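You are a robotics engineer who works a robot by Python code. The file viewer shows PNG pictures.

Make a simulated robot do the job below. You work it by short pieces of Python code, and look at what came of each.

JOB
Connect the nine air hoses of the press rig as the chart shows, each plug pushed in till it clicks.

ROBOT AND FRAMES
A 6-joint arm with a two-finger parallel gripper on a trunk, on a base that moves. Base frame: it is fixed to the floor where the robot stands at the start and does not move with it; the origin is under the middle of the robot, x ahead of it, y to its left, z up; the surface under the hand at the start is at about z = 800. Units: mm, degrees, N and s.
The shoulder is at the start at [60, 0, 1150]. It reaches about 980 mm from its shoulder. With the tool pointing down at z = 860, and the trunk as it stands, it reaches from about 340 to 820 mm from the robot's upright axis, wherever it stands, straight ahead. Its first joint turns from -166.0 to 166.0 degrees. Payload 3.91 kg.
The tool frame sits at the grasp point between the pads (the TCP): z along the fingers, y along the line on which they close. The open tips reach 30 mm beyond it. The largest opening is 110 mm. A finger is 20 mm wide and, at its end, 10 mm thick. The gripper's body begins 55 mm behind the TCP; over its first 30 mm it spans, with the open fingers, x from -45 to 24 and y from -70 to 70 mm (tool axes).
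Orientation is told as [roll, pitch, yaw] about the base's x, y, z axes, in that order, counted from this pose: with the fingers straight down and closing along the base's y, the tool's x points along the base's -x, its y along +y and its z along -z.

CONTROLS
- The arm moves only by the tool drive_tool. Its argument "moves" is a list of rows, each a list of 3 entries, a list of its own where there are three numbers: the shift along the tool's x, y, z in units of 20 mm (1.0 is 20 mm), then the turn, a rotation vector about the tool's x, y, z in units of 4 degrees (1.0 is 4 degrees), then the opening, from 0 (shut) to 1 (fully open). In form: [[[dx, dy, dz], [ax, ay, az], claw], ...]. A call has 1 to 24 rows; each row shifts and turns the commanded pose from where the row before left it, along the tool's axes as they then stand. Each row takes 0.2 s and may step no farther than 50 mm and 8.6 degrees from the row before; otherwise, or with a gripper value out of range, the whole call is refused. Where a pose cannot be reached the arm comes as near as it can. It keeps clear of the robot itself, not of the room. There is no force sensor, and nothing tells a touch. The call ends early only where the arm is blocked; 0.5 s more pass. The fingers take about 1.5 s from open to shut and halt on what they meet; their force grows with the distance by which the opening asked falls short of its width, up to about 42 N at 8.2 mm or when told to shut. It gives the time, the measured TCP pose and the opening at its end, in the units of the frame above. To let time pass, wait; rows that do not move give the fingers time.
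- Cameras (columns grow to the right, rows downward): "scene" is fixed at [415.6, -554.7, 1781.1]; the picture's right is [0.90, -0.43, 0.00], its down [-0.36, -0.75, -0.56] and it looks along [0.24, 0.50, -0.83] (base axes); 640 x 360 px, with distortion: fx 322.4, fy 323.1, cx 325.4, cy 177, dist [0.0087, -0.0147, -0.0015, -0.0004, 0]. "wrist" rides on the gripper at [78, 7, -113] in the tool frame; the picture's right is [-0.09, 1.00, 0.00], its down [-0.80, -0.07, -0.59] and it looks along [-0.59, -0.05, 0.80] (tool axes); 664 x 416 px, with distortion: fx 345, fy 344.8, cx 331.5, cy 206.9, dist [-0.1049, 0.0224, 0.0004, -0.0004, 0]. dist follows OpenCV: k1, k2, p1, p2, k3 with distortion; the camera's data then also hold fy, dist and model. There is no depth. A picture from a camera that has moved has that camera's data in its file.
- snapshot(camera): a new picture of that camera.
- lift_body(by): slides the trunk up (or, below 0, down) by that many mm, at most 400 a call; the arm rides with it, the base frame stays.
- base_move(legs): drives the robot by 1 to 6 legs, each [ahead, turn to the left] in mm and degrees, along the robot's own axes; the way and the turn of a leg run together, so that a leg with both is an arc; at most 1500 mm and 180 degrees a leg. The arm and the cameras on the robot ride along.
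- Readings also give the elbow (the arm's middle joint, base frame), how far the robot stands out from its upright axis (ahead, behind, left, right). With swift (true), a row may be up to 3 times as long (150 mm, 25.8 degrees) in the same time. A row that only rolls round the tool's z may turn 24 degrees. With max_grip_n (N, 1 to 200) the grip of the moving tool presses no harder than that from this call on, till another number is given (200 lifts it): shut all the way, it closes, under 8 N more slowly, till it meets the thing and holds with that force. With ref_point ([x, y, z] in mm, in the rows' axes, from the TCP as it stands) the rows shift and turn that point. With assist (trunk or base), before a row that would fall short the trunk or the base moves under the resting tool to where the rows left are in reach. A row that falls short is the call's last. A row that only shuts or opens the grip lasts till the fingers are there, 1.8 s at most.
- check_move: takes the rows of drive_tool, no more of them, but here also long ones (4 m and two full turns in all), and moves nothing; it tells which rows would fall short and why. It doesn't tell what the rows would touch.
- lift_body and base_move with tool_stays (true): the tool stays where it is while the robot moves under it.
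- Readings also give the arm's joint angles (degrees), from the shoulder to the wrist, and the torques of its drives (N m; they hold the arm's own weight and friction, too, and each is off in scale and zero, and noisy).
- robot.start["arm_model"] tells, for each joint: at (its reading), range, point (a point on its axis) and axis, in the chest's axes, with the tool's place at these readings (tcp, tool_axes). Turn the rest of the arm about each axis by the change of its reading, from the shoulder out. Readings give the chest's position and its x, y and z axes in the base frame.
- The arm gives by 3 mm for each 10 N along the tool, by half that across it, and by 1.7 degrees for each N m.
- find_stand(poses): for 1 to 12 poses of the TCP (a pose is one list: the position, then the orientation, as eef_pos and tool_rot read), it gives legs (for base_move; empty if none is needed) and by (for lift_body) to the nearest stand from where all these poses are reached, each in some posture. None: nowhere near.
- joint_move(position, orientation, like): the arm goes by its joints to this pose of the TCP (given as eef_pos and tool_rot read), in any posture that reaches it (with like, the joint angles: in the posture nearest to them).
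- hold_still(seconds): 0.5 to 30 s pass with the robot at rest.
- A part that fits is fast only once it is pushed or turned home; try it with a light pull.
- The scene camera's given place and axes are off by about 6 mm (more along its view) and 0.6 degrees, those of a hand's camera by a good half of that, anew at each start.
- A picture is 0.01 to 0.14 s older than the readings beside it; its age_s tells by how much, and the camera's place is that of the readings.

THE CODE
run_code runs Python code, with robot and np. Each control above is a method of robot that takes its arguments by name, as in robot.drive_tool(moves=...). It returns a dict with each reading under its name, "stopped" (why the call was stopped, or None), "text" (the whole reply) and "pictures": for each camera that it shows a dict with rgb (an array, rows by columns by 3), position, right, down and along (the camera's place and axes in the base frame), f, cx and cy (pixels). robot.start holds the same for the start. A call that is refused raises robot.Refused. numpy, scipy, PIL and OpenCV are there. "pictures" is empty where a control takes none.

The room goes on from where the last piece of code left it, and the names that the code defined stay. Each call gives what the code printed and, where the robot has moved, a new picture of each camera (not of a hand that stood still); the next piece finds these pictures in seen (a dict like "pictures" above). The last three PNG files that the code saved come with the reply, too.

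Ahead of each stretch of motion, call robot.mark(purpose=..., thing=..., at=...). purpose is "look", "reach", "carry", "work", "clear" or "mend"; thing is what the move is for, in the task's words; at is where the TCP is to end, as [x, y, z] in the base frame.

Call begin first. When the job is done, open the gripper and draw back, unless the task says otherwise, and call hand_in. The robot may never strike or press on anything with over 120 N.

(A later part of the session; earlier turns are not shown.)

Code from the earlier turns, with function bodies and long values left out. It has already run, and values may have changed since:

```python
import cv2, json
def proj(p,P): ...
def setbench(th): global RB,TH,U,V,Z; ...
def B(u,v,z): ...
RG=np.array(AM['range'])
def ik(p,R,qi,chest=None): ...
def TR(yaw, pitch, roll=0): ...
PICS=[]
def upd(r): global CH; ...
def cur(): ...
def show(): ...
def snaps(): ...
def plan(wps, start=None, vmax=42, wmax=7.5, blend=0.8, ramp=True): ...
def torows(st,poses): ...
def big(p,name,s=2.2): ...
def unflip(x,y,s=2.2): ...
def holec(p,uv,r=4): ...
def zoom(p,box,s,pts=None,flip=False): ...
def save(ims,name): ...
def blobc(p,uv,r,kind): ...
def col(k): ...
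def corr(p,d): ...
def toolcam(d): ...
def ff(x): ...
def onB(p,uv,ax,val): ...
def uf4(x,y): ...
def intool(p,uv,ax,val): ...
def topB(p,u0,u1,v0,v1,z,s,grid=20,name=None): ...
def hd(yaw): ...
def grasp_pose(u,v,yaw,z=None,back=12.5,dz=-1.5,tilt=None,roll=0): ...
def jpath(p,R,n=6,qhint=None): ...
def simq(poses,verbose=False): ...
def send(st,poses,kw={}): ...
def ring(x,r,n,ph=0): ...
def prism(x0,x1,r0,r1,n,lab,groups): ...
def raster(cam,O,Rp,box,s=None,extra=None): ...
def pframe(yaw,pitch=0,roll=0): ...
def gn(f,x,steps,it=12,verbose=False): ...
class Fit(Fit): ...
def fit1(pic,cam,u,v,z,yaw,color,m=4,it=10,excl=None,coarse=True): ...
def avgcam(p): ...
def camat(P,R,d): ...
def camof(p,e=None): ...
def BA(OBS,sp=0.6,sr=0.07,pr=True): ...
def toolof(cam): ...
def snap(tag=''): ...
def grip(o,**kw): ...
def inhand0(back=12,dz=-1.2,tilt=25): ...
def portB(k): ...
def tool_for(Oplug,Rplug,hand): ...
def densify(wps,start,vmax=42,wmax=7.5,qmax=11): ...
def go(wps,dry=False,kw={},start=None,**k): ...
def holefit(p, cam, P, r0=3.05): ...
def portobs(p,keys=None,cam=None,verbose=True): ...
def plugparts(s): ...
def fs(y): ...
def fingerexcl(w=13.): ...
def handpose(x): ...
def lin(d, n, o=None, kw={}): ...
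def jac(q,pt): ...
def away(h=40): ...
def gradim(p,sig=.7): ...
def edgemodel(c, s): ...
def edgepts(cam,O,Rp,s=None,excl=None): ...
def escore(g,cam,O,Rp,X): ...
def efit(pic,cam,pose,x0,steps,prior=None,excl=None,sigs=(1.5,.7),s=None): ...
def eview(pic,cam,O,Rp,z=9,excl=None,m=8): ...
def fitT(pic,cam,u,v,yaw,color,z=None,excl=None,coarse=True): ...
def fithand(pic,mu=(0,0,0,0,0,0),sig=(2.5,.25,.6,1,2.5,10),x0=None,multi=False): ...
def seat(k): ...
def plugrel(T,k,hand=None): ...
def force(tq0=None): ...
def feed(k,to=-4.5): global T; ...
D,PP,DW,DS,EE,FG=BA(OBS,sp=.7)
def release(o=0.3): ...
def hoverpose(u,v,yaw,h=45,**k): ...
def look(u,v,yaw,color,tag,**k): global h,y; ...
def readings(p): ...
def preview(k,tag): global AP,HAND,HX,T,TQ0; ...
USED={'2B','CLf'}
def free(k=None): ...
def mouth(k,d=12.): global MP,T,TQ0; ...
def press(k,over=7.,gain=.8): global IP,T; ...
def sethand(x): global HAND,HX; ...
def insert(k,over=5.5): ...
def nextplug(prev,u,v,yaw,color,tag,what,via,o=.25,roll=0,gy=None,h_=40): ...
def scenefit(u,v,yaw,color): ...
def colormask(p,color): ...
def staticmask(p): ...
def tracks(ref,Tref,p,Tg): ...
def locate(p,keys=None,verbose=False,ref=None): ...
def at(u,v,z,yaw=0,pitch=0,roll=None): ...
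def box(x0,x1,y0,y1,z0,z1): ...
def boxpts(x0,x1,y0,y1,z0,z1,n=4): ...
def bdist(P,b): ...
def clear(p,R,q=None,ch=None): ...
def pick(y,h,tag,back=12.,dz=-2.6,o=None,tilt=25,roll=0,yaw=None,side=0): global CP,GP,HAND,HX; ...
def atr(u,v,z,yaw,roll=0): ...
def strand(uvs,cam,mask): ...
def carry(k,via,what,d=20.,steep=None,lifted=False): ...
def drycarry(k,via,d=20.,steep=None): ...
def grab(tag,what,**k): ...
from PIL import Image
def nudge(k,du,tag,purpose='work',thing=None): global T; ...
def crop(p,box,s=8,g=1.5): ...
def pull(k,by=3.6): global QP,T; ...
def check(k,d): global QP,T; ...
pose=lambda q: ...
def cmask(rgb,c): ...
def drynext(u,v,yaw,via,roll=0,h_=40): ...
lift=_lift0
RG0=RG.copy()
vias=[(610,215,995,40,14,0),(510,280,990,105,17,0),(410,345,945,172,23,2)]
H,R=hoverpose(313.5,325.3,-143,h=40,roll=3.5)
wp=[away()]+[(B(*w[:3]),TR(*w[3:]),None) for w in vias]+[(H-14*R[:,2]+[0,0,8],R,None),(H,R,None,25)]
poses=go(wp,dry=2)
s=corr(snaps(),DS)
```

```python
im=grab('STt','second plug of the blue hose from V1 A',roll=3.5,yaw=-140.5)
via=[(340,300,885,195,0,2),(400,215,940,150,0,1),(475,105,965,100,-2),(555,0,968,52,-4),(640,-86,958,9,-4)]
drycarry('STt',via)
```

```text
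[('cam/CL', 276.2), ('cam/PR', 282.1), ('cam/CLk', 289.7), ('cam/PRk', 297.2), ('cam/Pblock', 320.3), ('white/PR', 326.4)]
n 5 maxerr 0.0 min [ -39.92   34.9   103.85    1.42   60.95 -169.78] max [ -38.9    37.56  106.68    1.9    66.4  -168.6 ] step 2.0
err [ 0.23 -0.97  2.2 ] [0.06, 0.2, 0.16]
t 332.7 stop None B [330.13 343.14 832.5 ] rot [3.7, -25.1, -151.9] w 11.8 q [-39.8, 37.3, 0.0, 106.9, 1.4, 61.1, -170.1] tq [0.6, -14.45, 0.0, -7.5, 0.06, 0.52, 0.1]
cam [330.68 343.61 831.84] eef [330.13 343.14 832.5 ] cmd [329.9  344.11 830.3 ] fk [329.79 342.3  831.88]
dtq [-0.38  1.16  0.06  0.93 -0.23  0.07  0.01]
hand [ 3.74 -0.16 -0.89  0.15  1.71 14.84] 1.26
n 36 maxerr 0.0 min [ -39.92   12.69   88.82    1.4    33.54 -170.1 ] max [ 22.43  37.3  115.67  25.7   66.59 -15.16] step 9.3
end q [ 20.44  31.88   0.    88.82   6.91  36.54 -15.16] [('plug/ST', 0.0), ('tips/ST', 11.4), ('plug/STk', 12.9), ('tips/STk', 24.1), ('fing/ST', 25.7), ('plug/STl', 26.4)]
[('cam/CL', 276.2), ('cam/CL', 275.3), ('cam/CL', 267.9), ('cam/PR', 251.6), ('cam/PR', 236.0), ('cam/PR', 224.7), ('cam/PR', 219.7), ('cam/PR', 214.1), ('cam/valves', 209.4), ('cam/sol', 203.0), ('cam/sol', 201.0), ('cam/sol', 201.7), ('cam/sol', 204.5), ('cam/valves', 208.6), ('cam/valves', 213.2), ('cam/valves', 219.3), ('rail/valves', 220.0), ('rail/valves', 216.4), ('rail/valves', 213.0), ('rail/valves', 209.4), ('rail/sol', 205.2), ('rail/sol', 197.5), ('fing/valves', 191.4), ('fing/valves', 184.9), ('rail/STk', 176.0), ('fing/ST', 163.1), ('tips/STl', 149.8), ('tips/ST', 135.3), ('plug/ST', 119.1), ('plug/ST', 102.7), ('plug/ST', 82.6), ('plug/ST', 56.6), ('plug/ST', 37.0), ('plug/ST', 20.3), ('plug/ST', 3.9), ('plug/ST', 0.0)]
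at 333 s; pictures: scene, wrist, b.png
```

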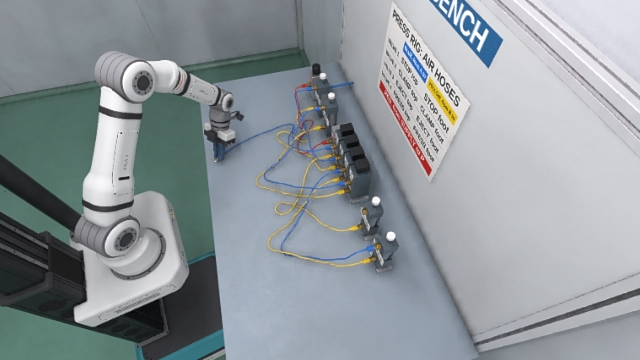

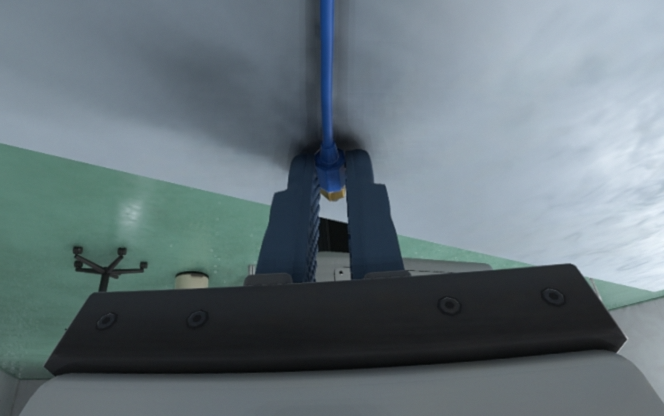

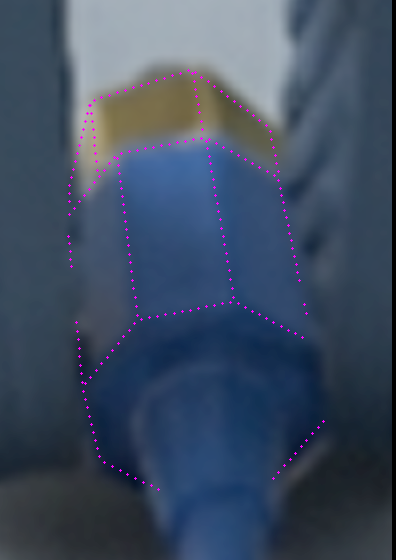

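```python
sb=seat('STt');robot.mark(purpose='carry',thing='blue hose from V1 A to STOP top',at=at(sb[0]-20,sb[1],sb[2])[0].tolist())
go([lift()]+[(*at(*v),None) for v in [(340,300,885,195,0,2),(400,215,945,150,0,1),(470,105,975,100,0),(535,0,978,52,-2),(595,-80,968,14,-3)]])
s=corr(snaps(),DS); topB(s,250,940,-500,750,806,1.15,50,'c.png')
```

```text
n 32 maxerr 0.0 min [ -39.92   10.47  106.57    1.4    36.51 -170.1 ] max [ 24.17  37.3  116.75  27.97  67.05 -39.63] step 8.4
err [ 0.02  0.35 -1.63] [0.0, -0.01, -0.2]
t 340.1 stop None B [570.85 -85.67 992.2 ] rot [0.0, -20.3, 3.8] w 11.8 q [24.1, 15.3, 0.0, 111.4, 16.0, 36.3, -39.6] tq [0.94, -11.68, 0.03, -10.9, 0.39, -0.49, 0.0]
at 340 s; pictures: scene, wrist, c.png
```

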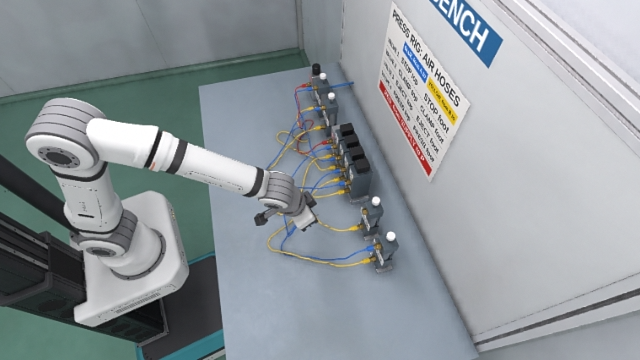

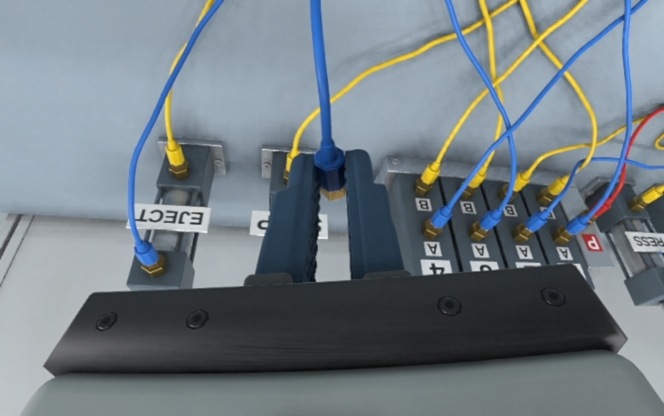

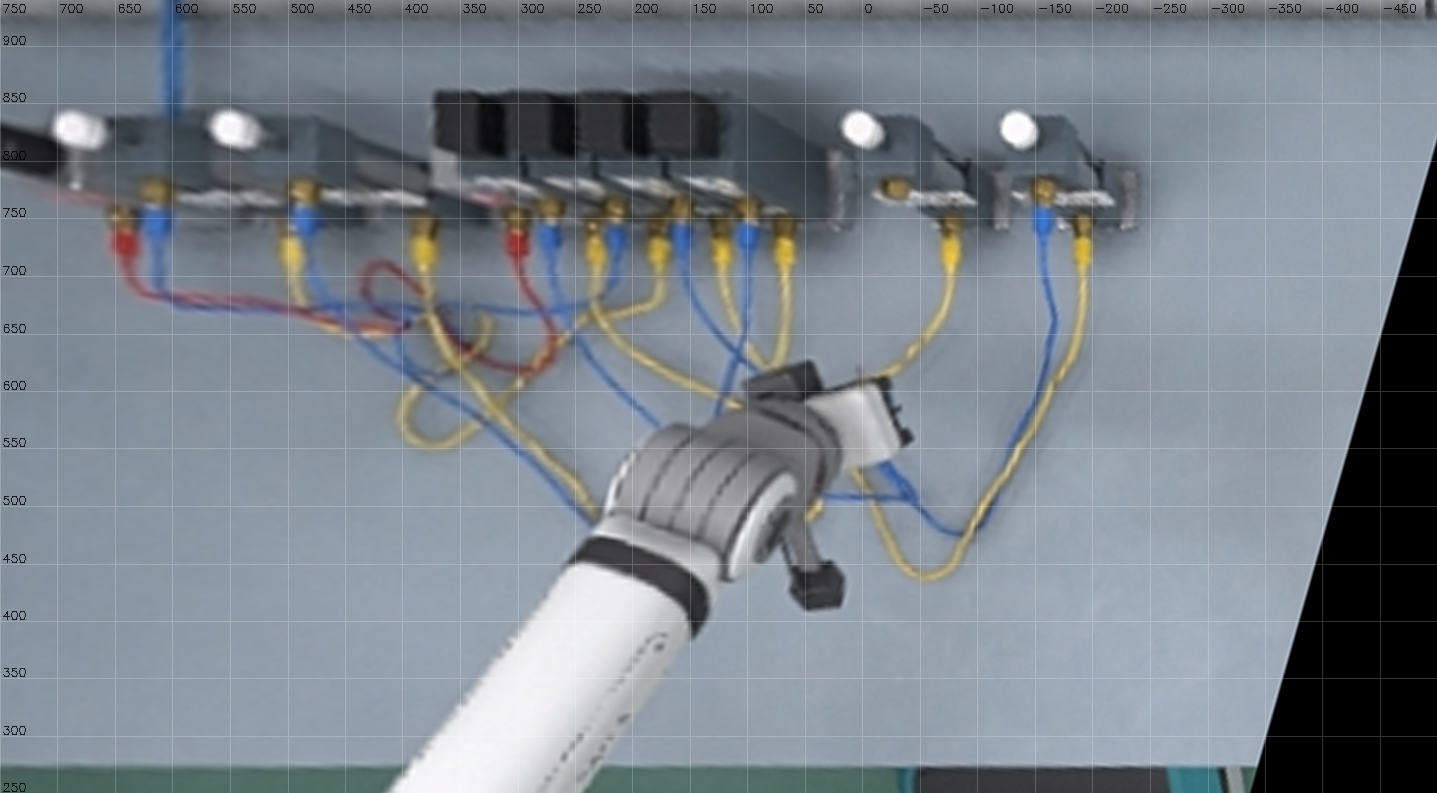

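```python
x=carry('STt',[(645,-93,956,3,-2)],'blue hose from V1 A to STOP top',lifted=True)
```

```text
n 7 maxerr 0.0 min [ 20.8   15.3   93.2    7.46  33.15 -39.6 ] max [ 24.1   29.31 111.4   16.    36.3  -16.06] step 8.5
err [ 0.82  0.9  -0.23] [-0.09, 0.01, -0.14]
t 341.9 stop None B [687.35 -94.48 974.6 ] rot [-0.1, -23.3, -10.1] w 11.8 q [20.8, 29.3, 0.0, 93.1, 7.4, 34.9, -15.9] tq [0.77, -15.63, -0.05, -11.76, 0.21, -0.73, 0.06]
STt [334.58 206.74] [-1.64  0.4 ] [  3.03   1.01 146.  ] True
locate ['STt'] tracks 0 shift [-0.07  0.87 -0.13] [0.   0.   0.01] res med/max [0.02 0.02]
cam [688.44 -95.06 976.66] eef [687.35 -94.48 974.6 ] cmd [686.53 -95.38 974.83] fk [686.73 -95.53 975.41]
hand now [ 3.19 -0.24 -0.84  0.21  1.96 16.58] was [ 3.74  0.   -0.89  0.    1.71 14.84] 1.37
plug-seat [-19.18   1.23   0.39] yaw -0.06 pitch -0.03
at 342 s; pictures: scene, wrist, a.png, c.png
```

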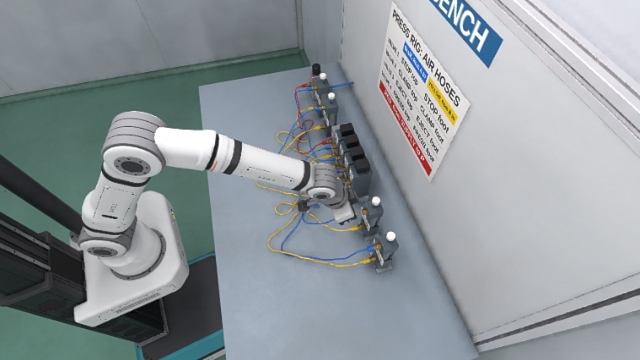

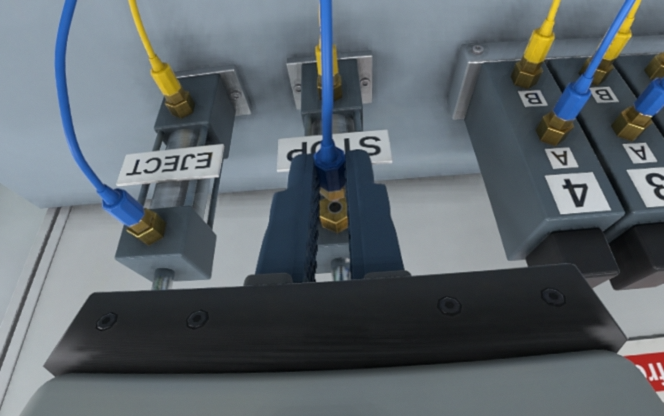

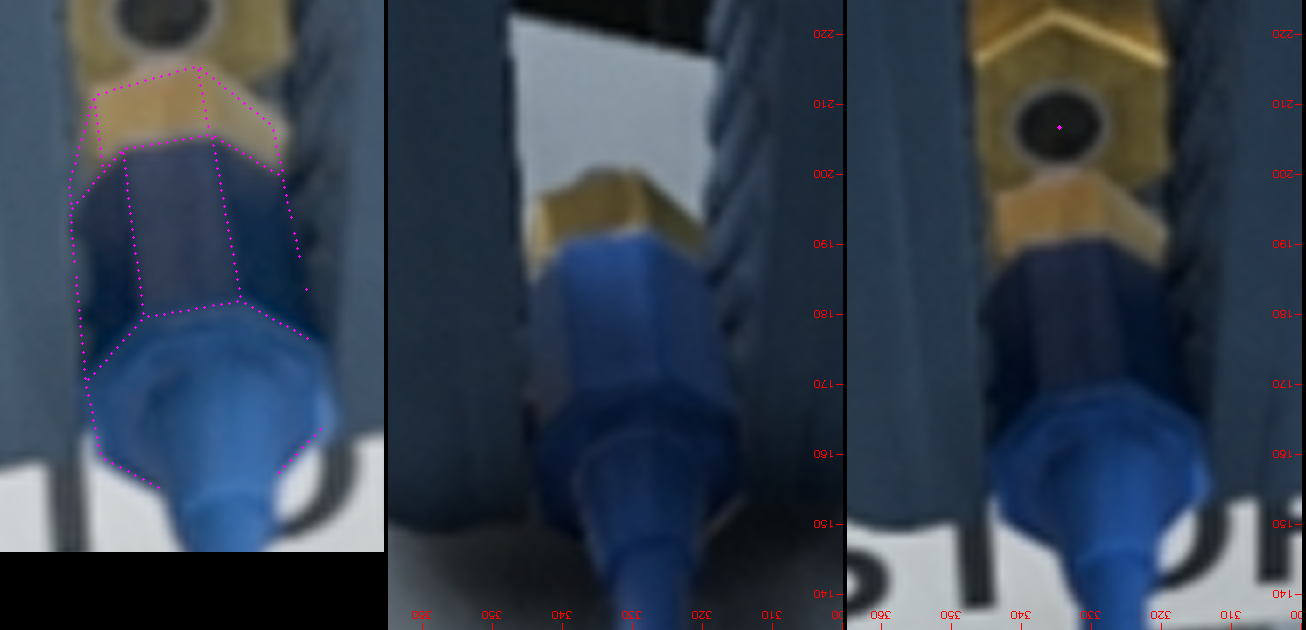

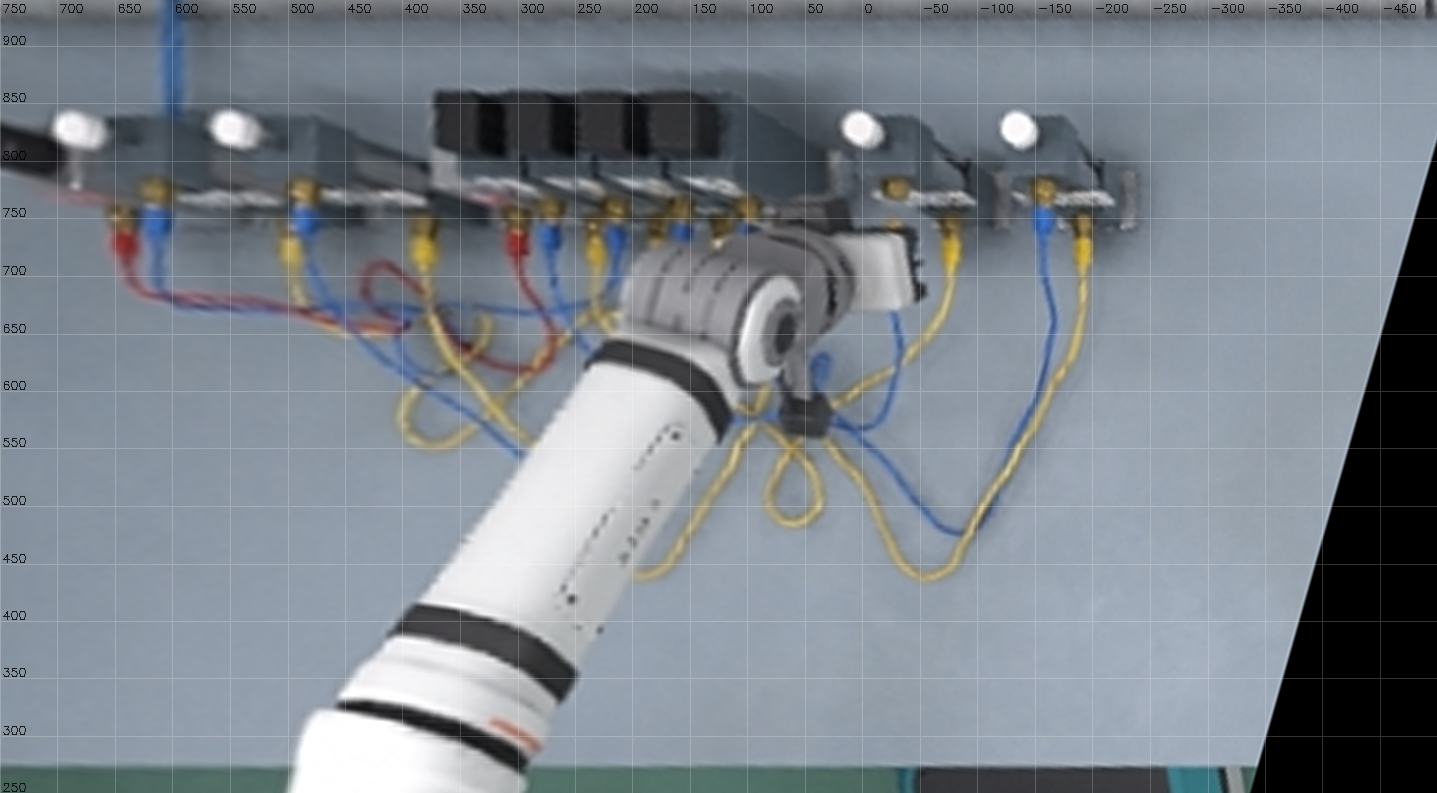

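```python
sethand(x);insert('STt',6.)
```

```text
err [ 0.03 -0.55 -0.28] [-0.01, -0.06, -0.0]
t 343.2 stop None B [695.22 -95.93 974.6 ] rot [0.0, -23.1, -10.0] w 11.8 q [20.6, 30.4, 0.0, 91.3, 7.2, 35.6, -15.6] tq [0.98, -16.4, 0.06, -11.36, 0.32, -0.71, 0.01]
locate [] tracks 125 shift [ 0.53  0.86 -0.02] [-0.05 -0.06 -0.05] res med/max [0.13 8.49]
plug-seat [-11.72   1.16  -0.4 ] yaw -0.04 pitch 0.16
err [-7.08 -1.5   0.2 ] [0.43, 0.88, 0.22]
t 345.2 stop None B [706.11 -96.65 974.5 ] rot [0.3, -22.1, -9.9] w 11.8 q [20.6, 32.5, 0.0, 87.5, 7.0, 38.4, -15.5] tq [0.7, -15.67, 0.03, -16.84, 0.46, -3.98, 0.08]
force [16.13 -2.25 -2.  ]
locate [] tracks 120 shift [-0.27  1.14  0.52] [-0.12 -0.1  -0.01] res med/max [ 0.3  13.95]
plug-seat [-1.61  0.43  0.2 ] yaw 0.23 pitch -0.85
err [ 3.47 -0.6   0.9 ] [0.08, -0.59, 0.28]
t 346.1 stop None B [706.05 -95.75 974.9 ] rot [0.2, -23.6, -9.8] w 11.8 q [20.7, 31.4, 0.0, 89.6, 7.8, 35.9, -16.3] tq [2.73, -14.64, 0.02, -7.19, -0.42, 1.71, 0.11]
force [-11.2   -1.14  -1.49]
locate [] tracks 119 shift [-0.68  0.15  0.16] [-0.09 -0.1  -0.08] res med/max [0.23 4.75]
plug-seat [-1.89  0.35  0.12] yaw 0.23 pitch 0.64
HOLDS STt
at 346 s; pictures: scene, wrist, a.png
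```

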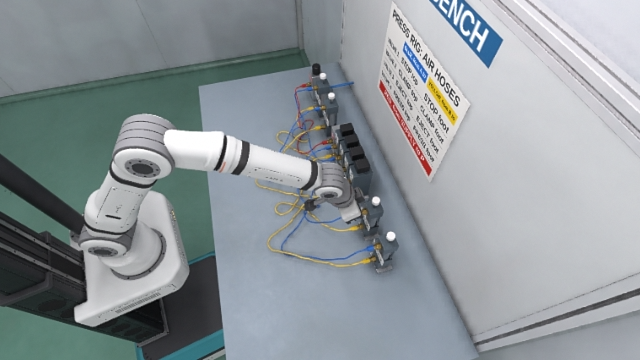

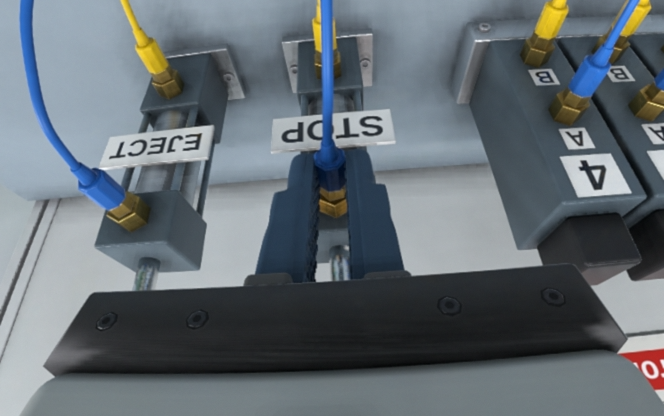

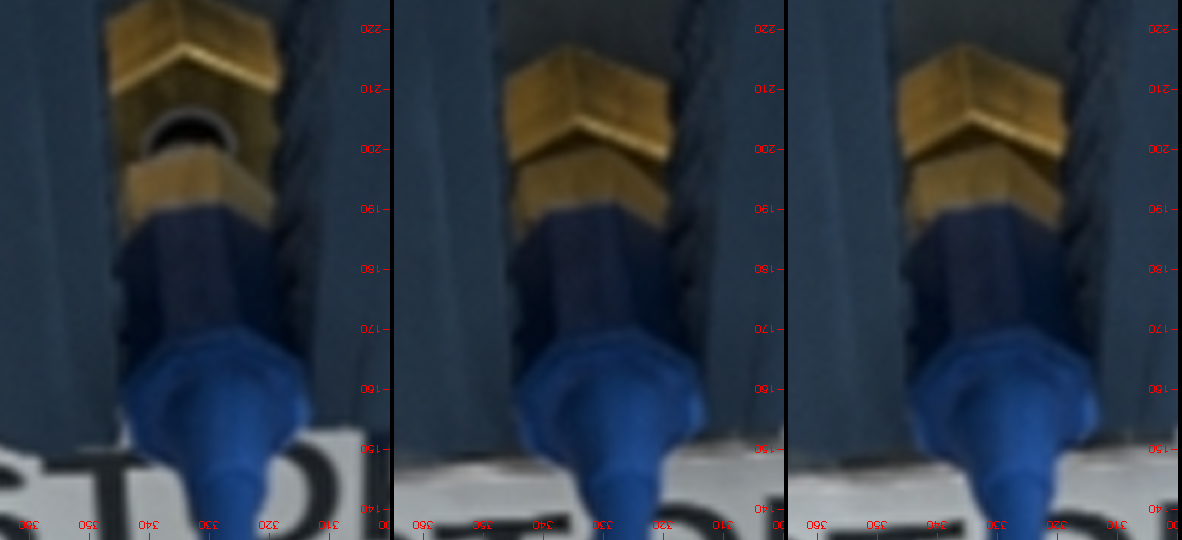

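```python
Pend=B(520,-70,1060);Rend=TR(22,14)
wp=[away(),(B(610,-88,1045),TR(10,18),.6),(Pend,Rend,1.,30)]
go(wp,dry=True)
robot.mark(purpose='clear',thing='plug in port STOP top',at=Pend.tolist())
release(.25);go(wp)
E_=snap('end');big(E_,'b.png')
s=corr(snaps(),DS); topB(s,400,860,-300,700,806,1.5,50,'c.png');print(sorted(USED),len(USED))
```

```text
n 10 maxerr 0.0 min [ 20.45   6.41  89.6    6.84  35.9  -40.63] max [ 23.14  31.4  110.39  10.2   52.05 -15.14] step 5.6
err [-2.29 -3.07 -1.12] [0.13, 0.22, 0.24]
t 347.2 stop None B [702.74 -98.26 973.6 ] rot [0.1, -22.8, -9.8] w 27.8 q [20.8, 31.7, 0.0, 89.2, 7.2, 36.9, -16.0] tq [0.99, -15.81, -0.06, -11.81, 0.19, -0.48, 0.06]
n 10 maxerr 0.0 min [ 20.47   6.65  89.2    6.82  36.85 -40.73] max [ 23.2   31.7  110.36  10.22  51.89 -15.12] step 5.4
err [-1.46 -3.47 -1.3 ] [0.14, -0.18, 0.22]
t 349.5 stop None B [ 518.54  -73.47 1058.7 ] rot [0.1, -14.2, 12.2] w 110.2 q [23.8, 6.6, 0.0, 110.5, 10.7, 52.0, -41.8] tq [0.71, -9.0, 0.05, -12.05, 0.25, -0.25, 0.05]
['1A', '1B', '2A', '2B', '3A', '3B', '4A', '4B', 'CLf', 'CLt', 'EJf', 'EJt', 'P', 'PRf', 'PRt', 'STf', 'STt', 'SUP'] 18
at 350 s; pictures: scene, wrist, b.png, c.png
```

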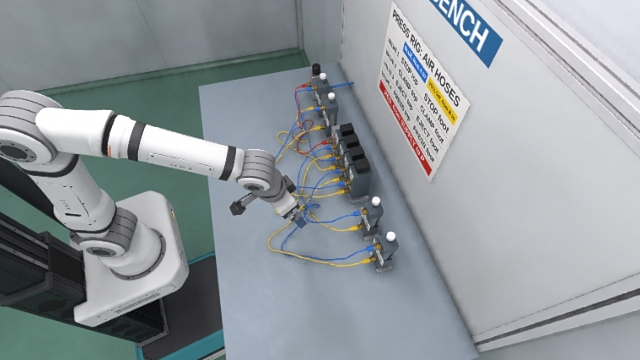

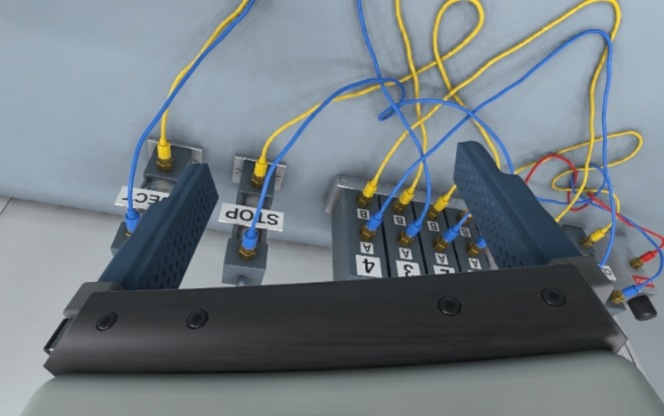

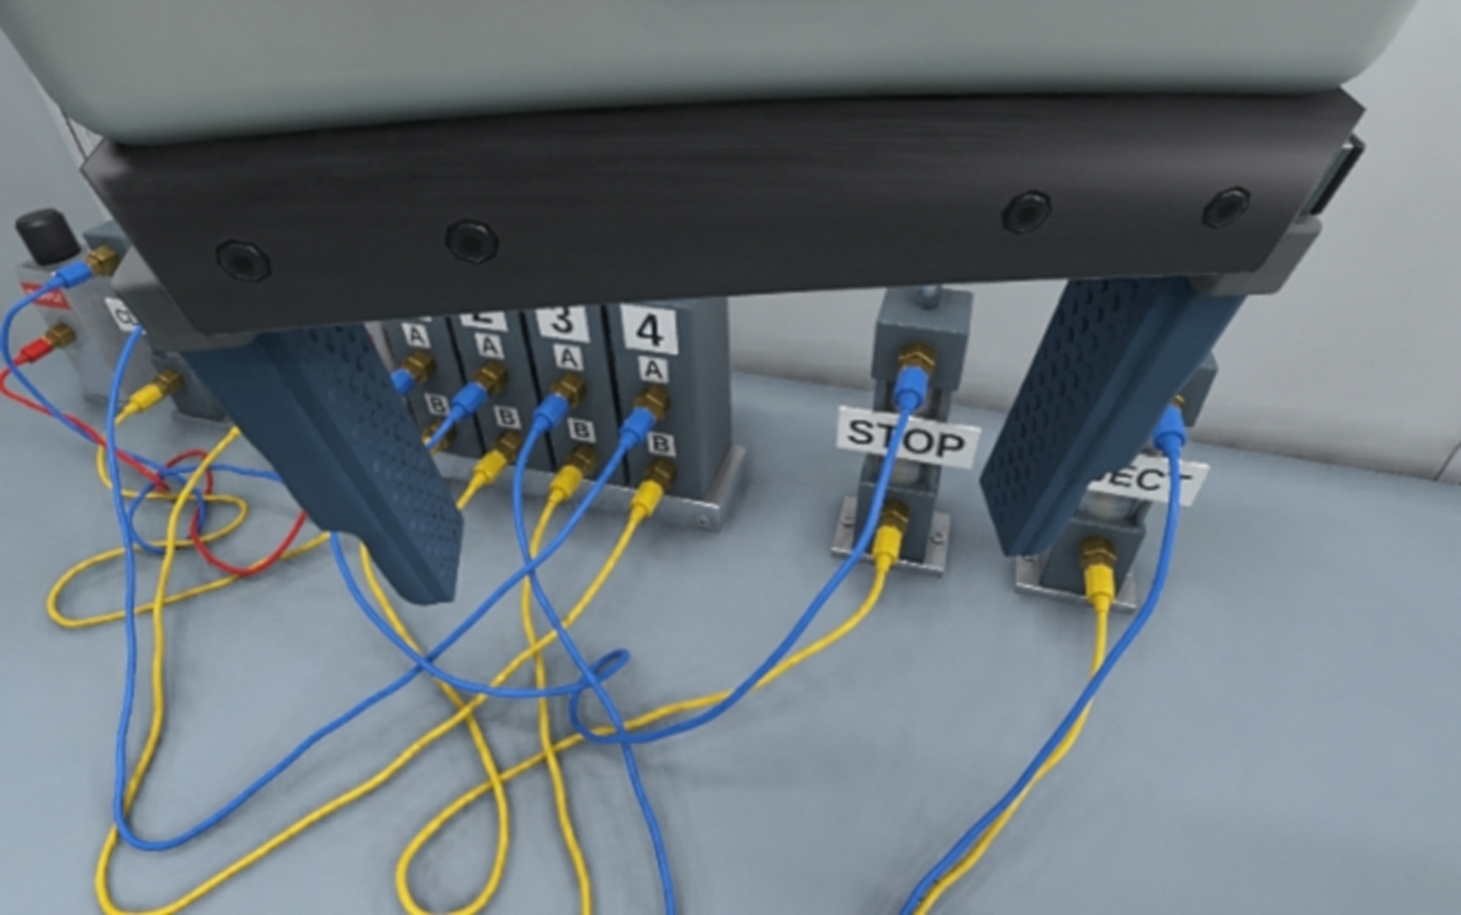

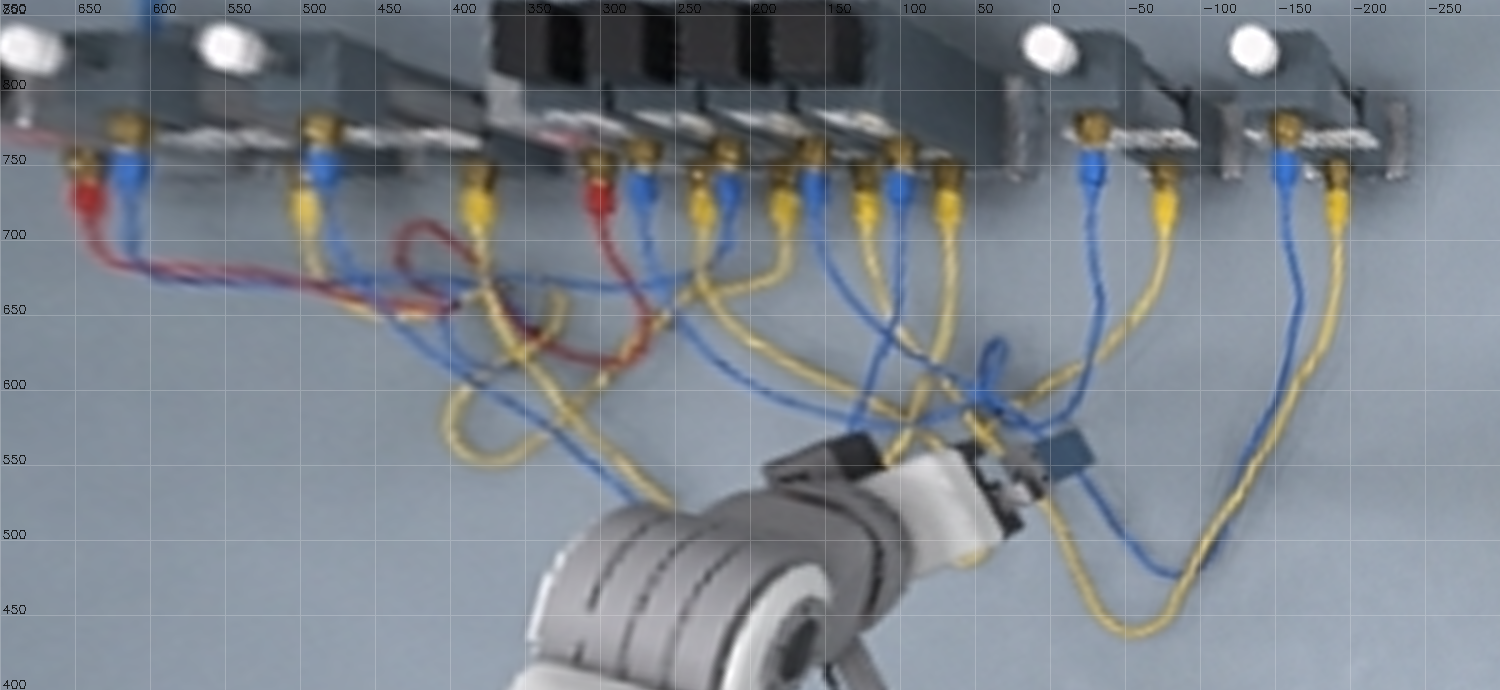

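```python
PD={p['tag']:p for p in PICS}
sel={'SUP':'end','CLt':'qPRt','CLf':'qPRt','PRt':'pre1A','PRf':'q1A','P':'q1A','1A':'end','1B':'qPRt','2A':'q1A','2B':'q1A','3A':'q1A','3B':'q1A','4A':'qSTt','4B':'qSTt','STt':'end','STf':'end','EJt':'qSTt','EJf':'qSTt'}
ims=[]
for k,t in sel.items():
    p=PD[t];c=camof(p);uv=proj(c,PP[k]-6*U);uv=np.ravel(uv);dist=np.linalg.norm(PP[k]-c['position']);r=int(np.clip(26*345/dist,16,48))
    a=cv2.getRectSubPix(p['rgb'],(2*r,2*r),(float(uv[0]),float(uv[1])));a=np.clip(a[::-1,::-1]*1.45,0,255).astype(np.uint8)
    a=cv2.resize(a,(240,240),interpolation=cv2.INTER_CUBIC);cv2.putText(a,k,(4,20),0,.7,(255,0,255),2);ims.append(a)
Image.fromarray(np.vstack([np.hstack(ims[i:i+6]) for i in (0,6,12)])).save('a.png')
sc=robot.snapshot(camera='scene')['pictures']['scene']['rgb']
M=cv2.getPerspectiveTransform(np.float32([[393,0],[473,100],[431,183],[377,86]]),np.float32([[20,20],[980,20],[980,620],[20,620]]))
Image.fromarray(cv2.warpPerspective(sc,M,(1000,640),flags=cv2.INTER_CUBIC)).save('b.png')
```

```text
at 350 s; pictures: a.png, b.png
```

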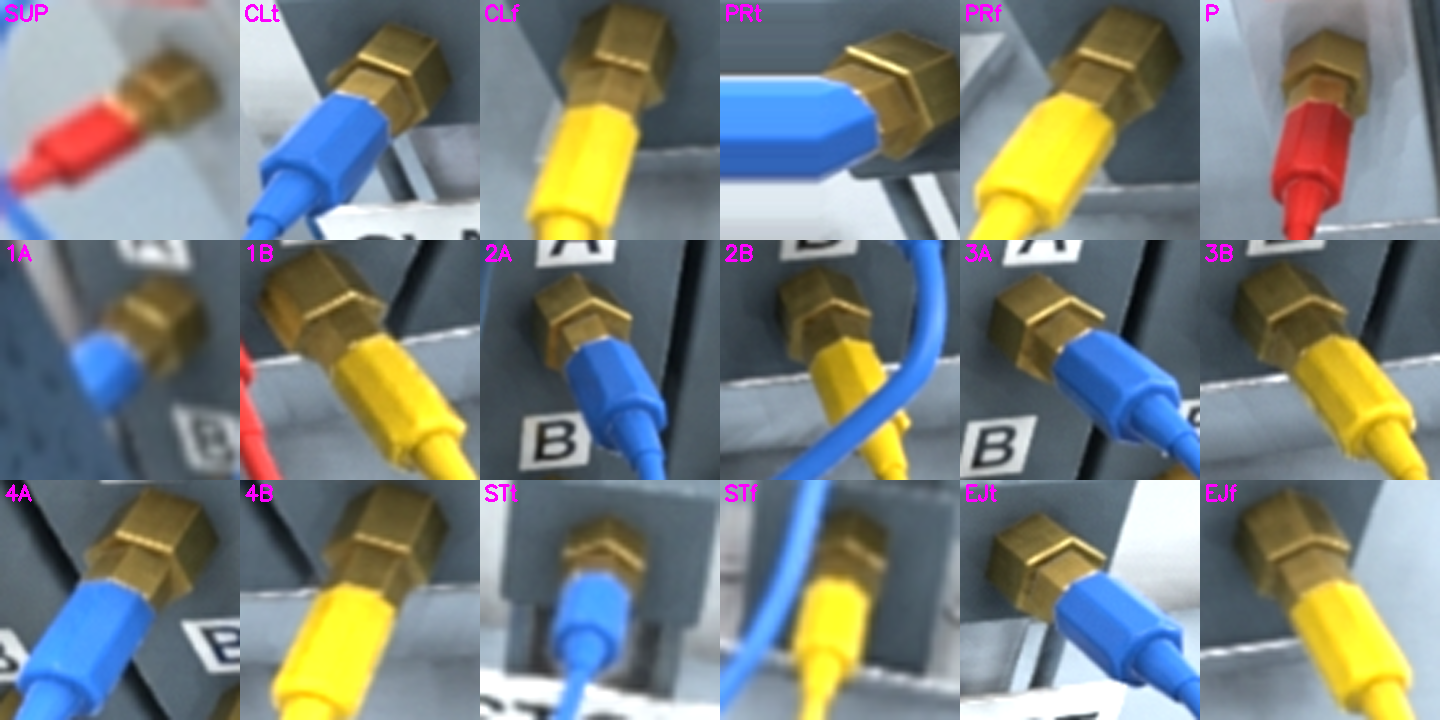

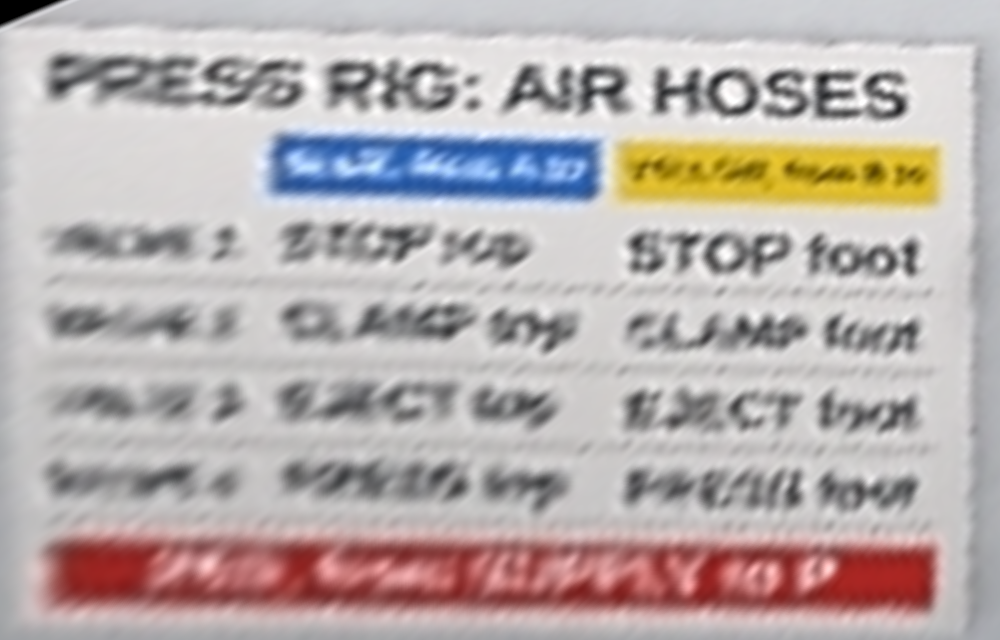

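Request:
hand_in()

```text
Handed in.
```

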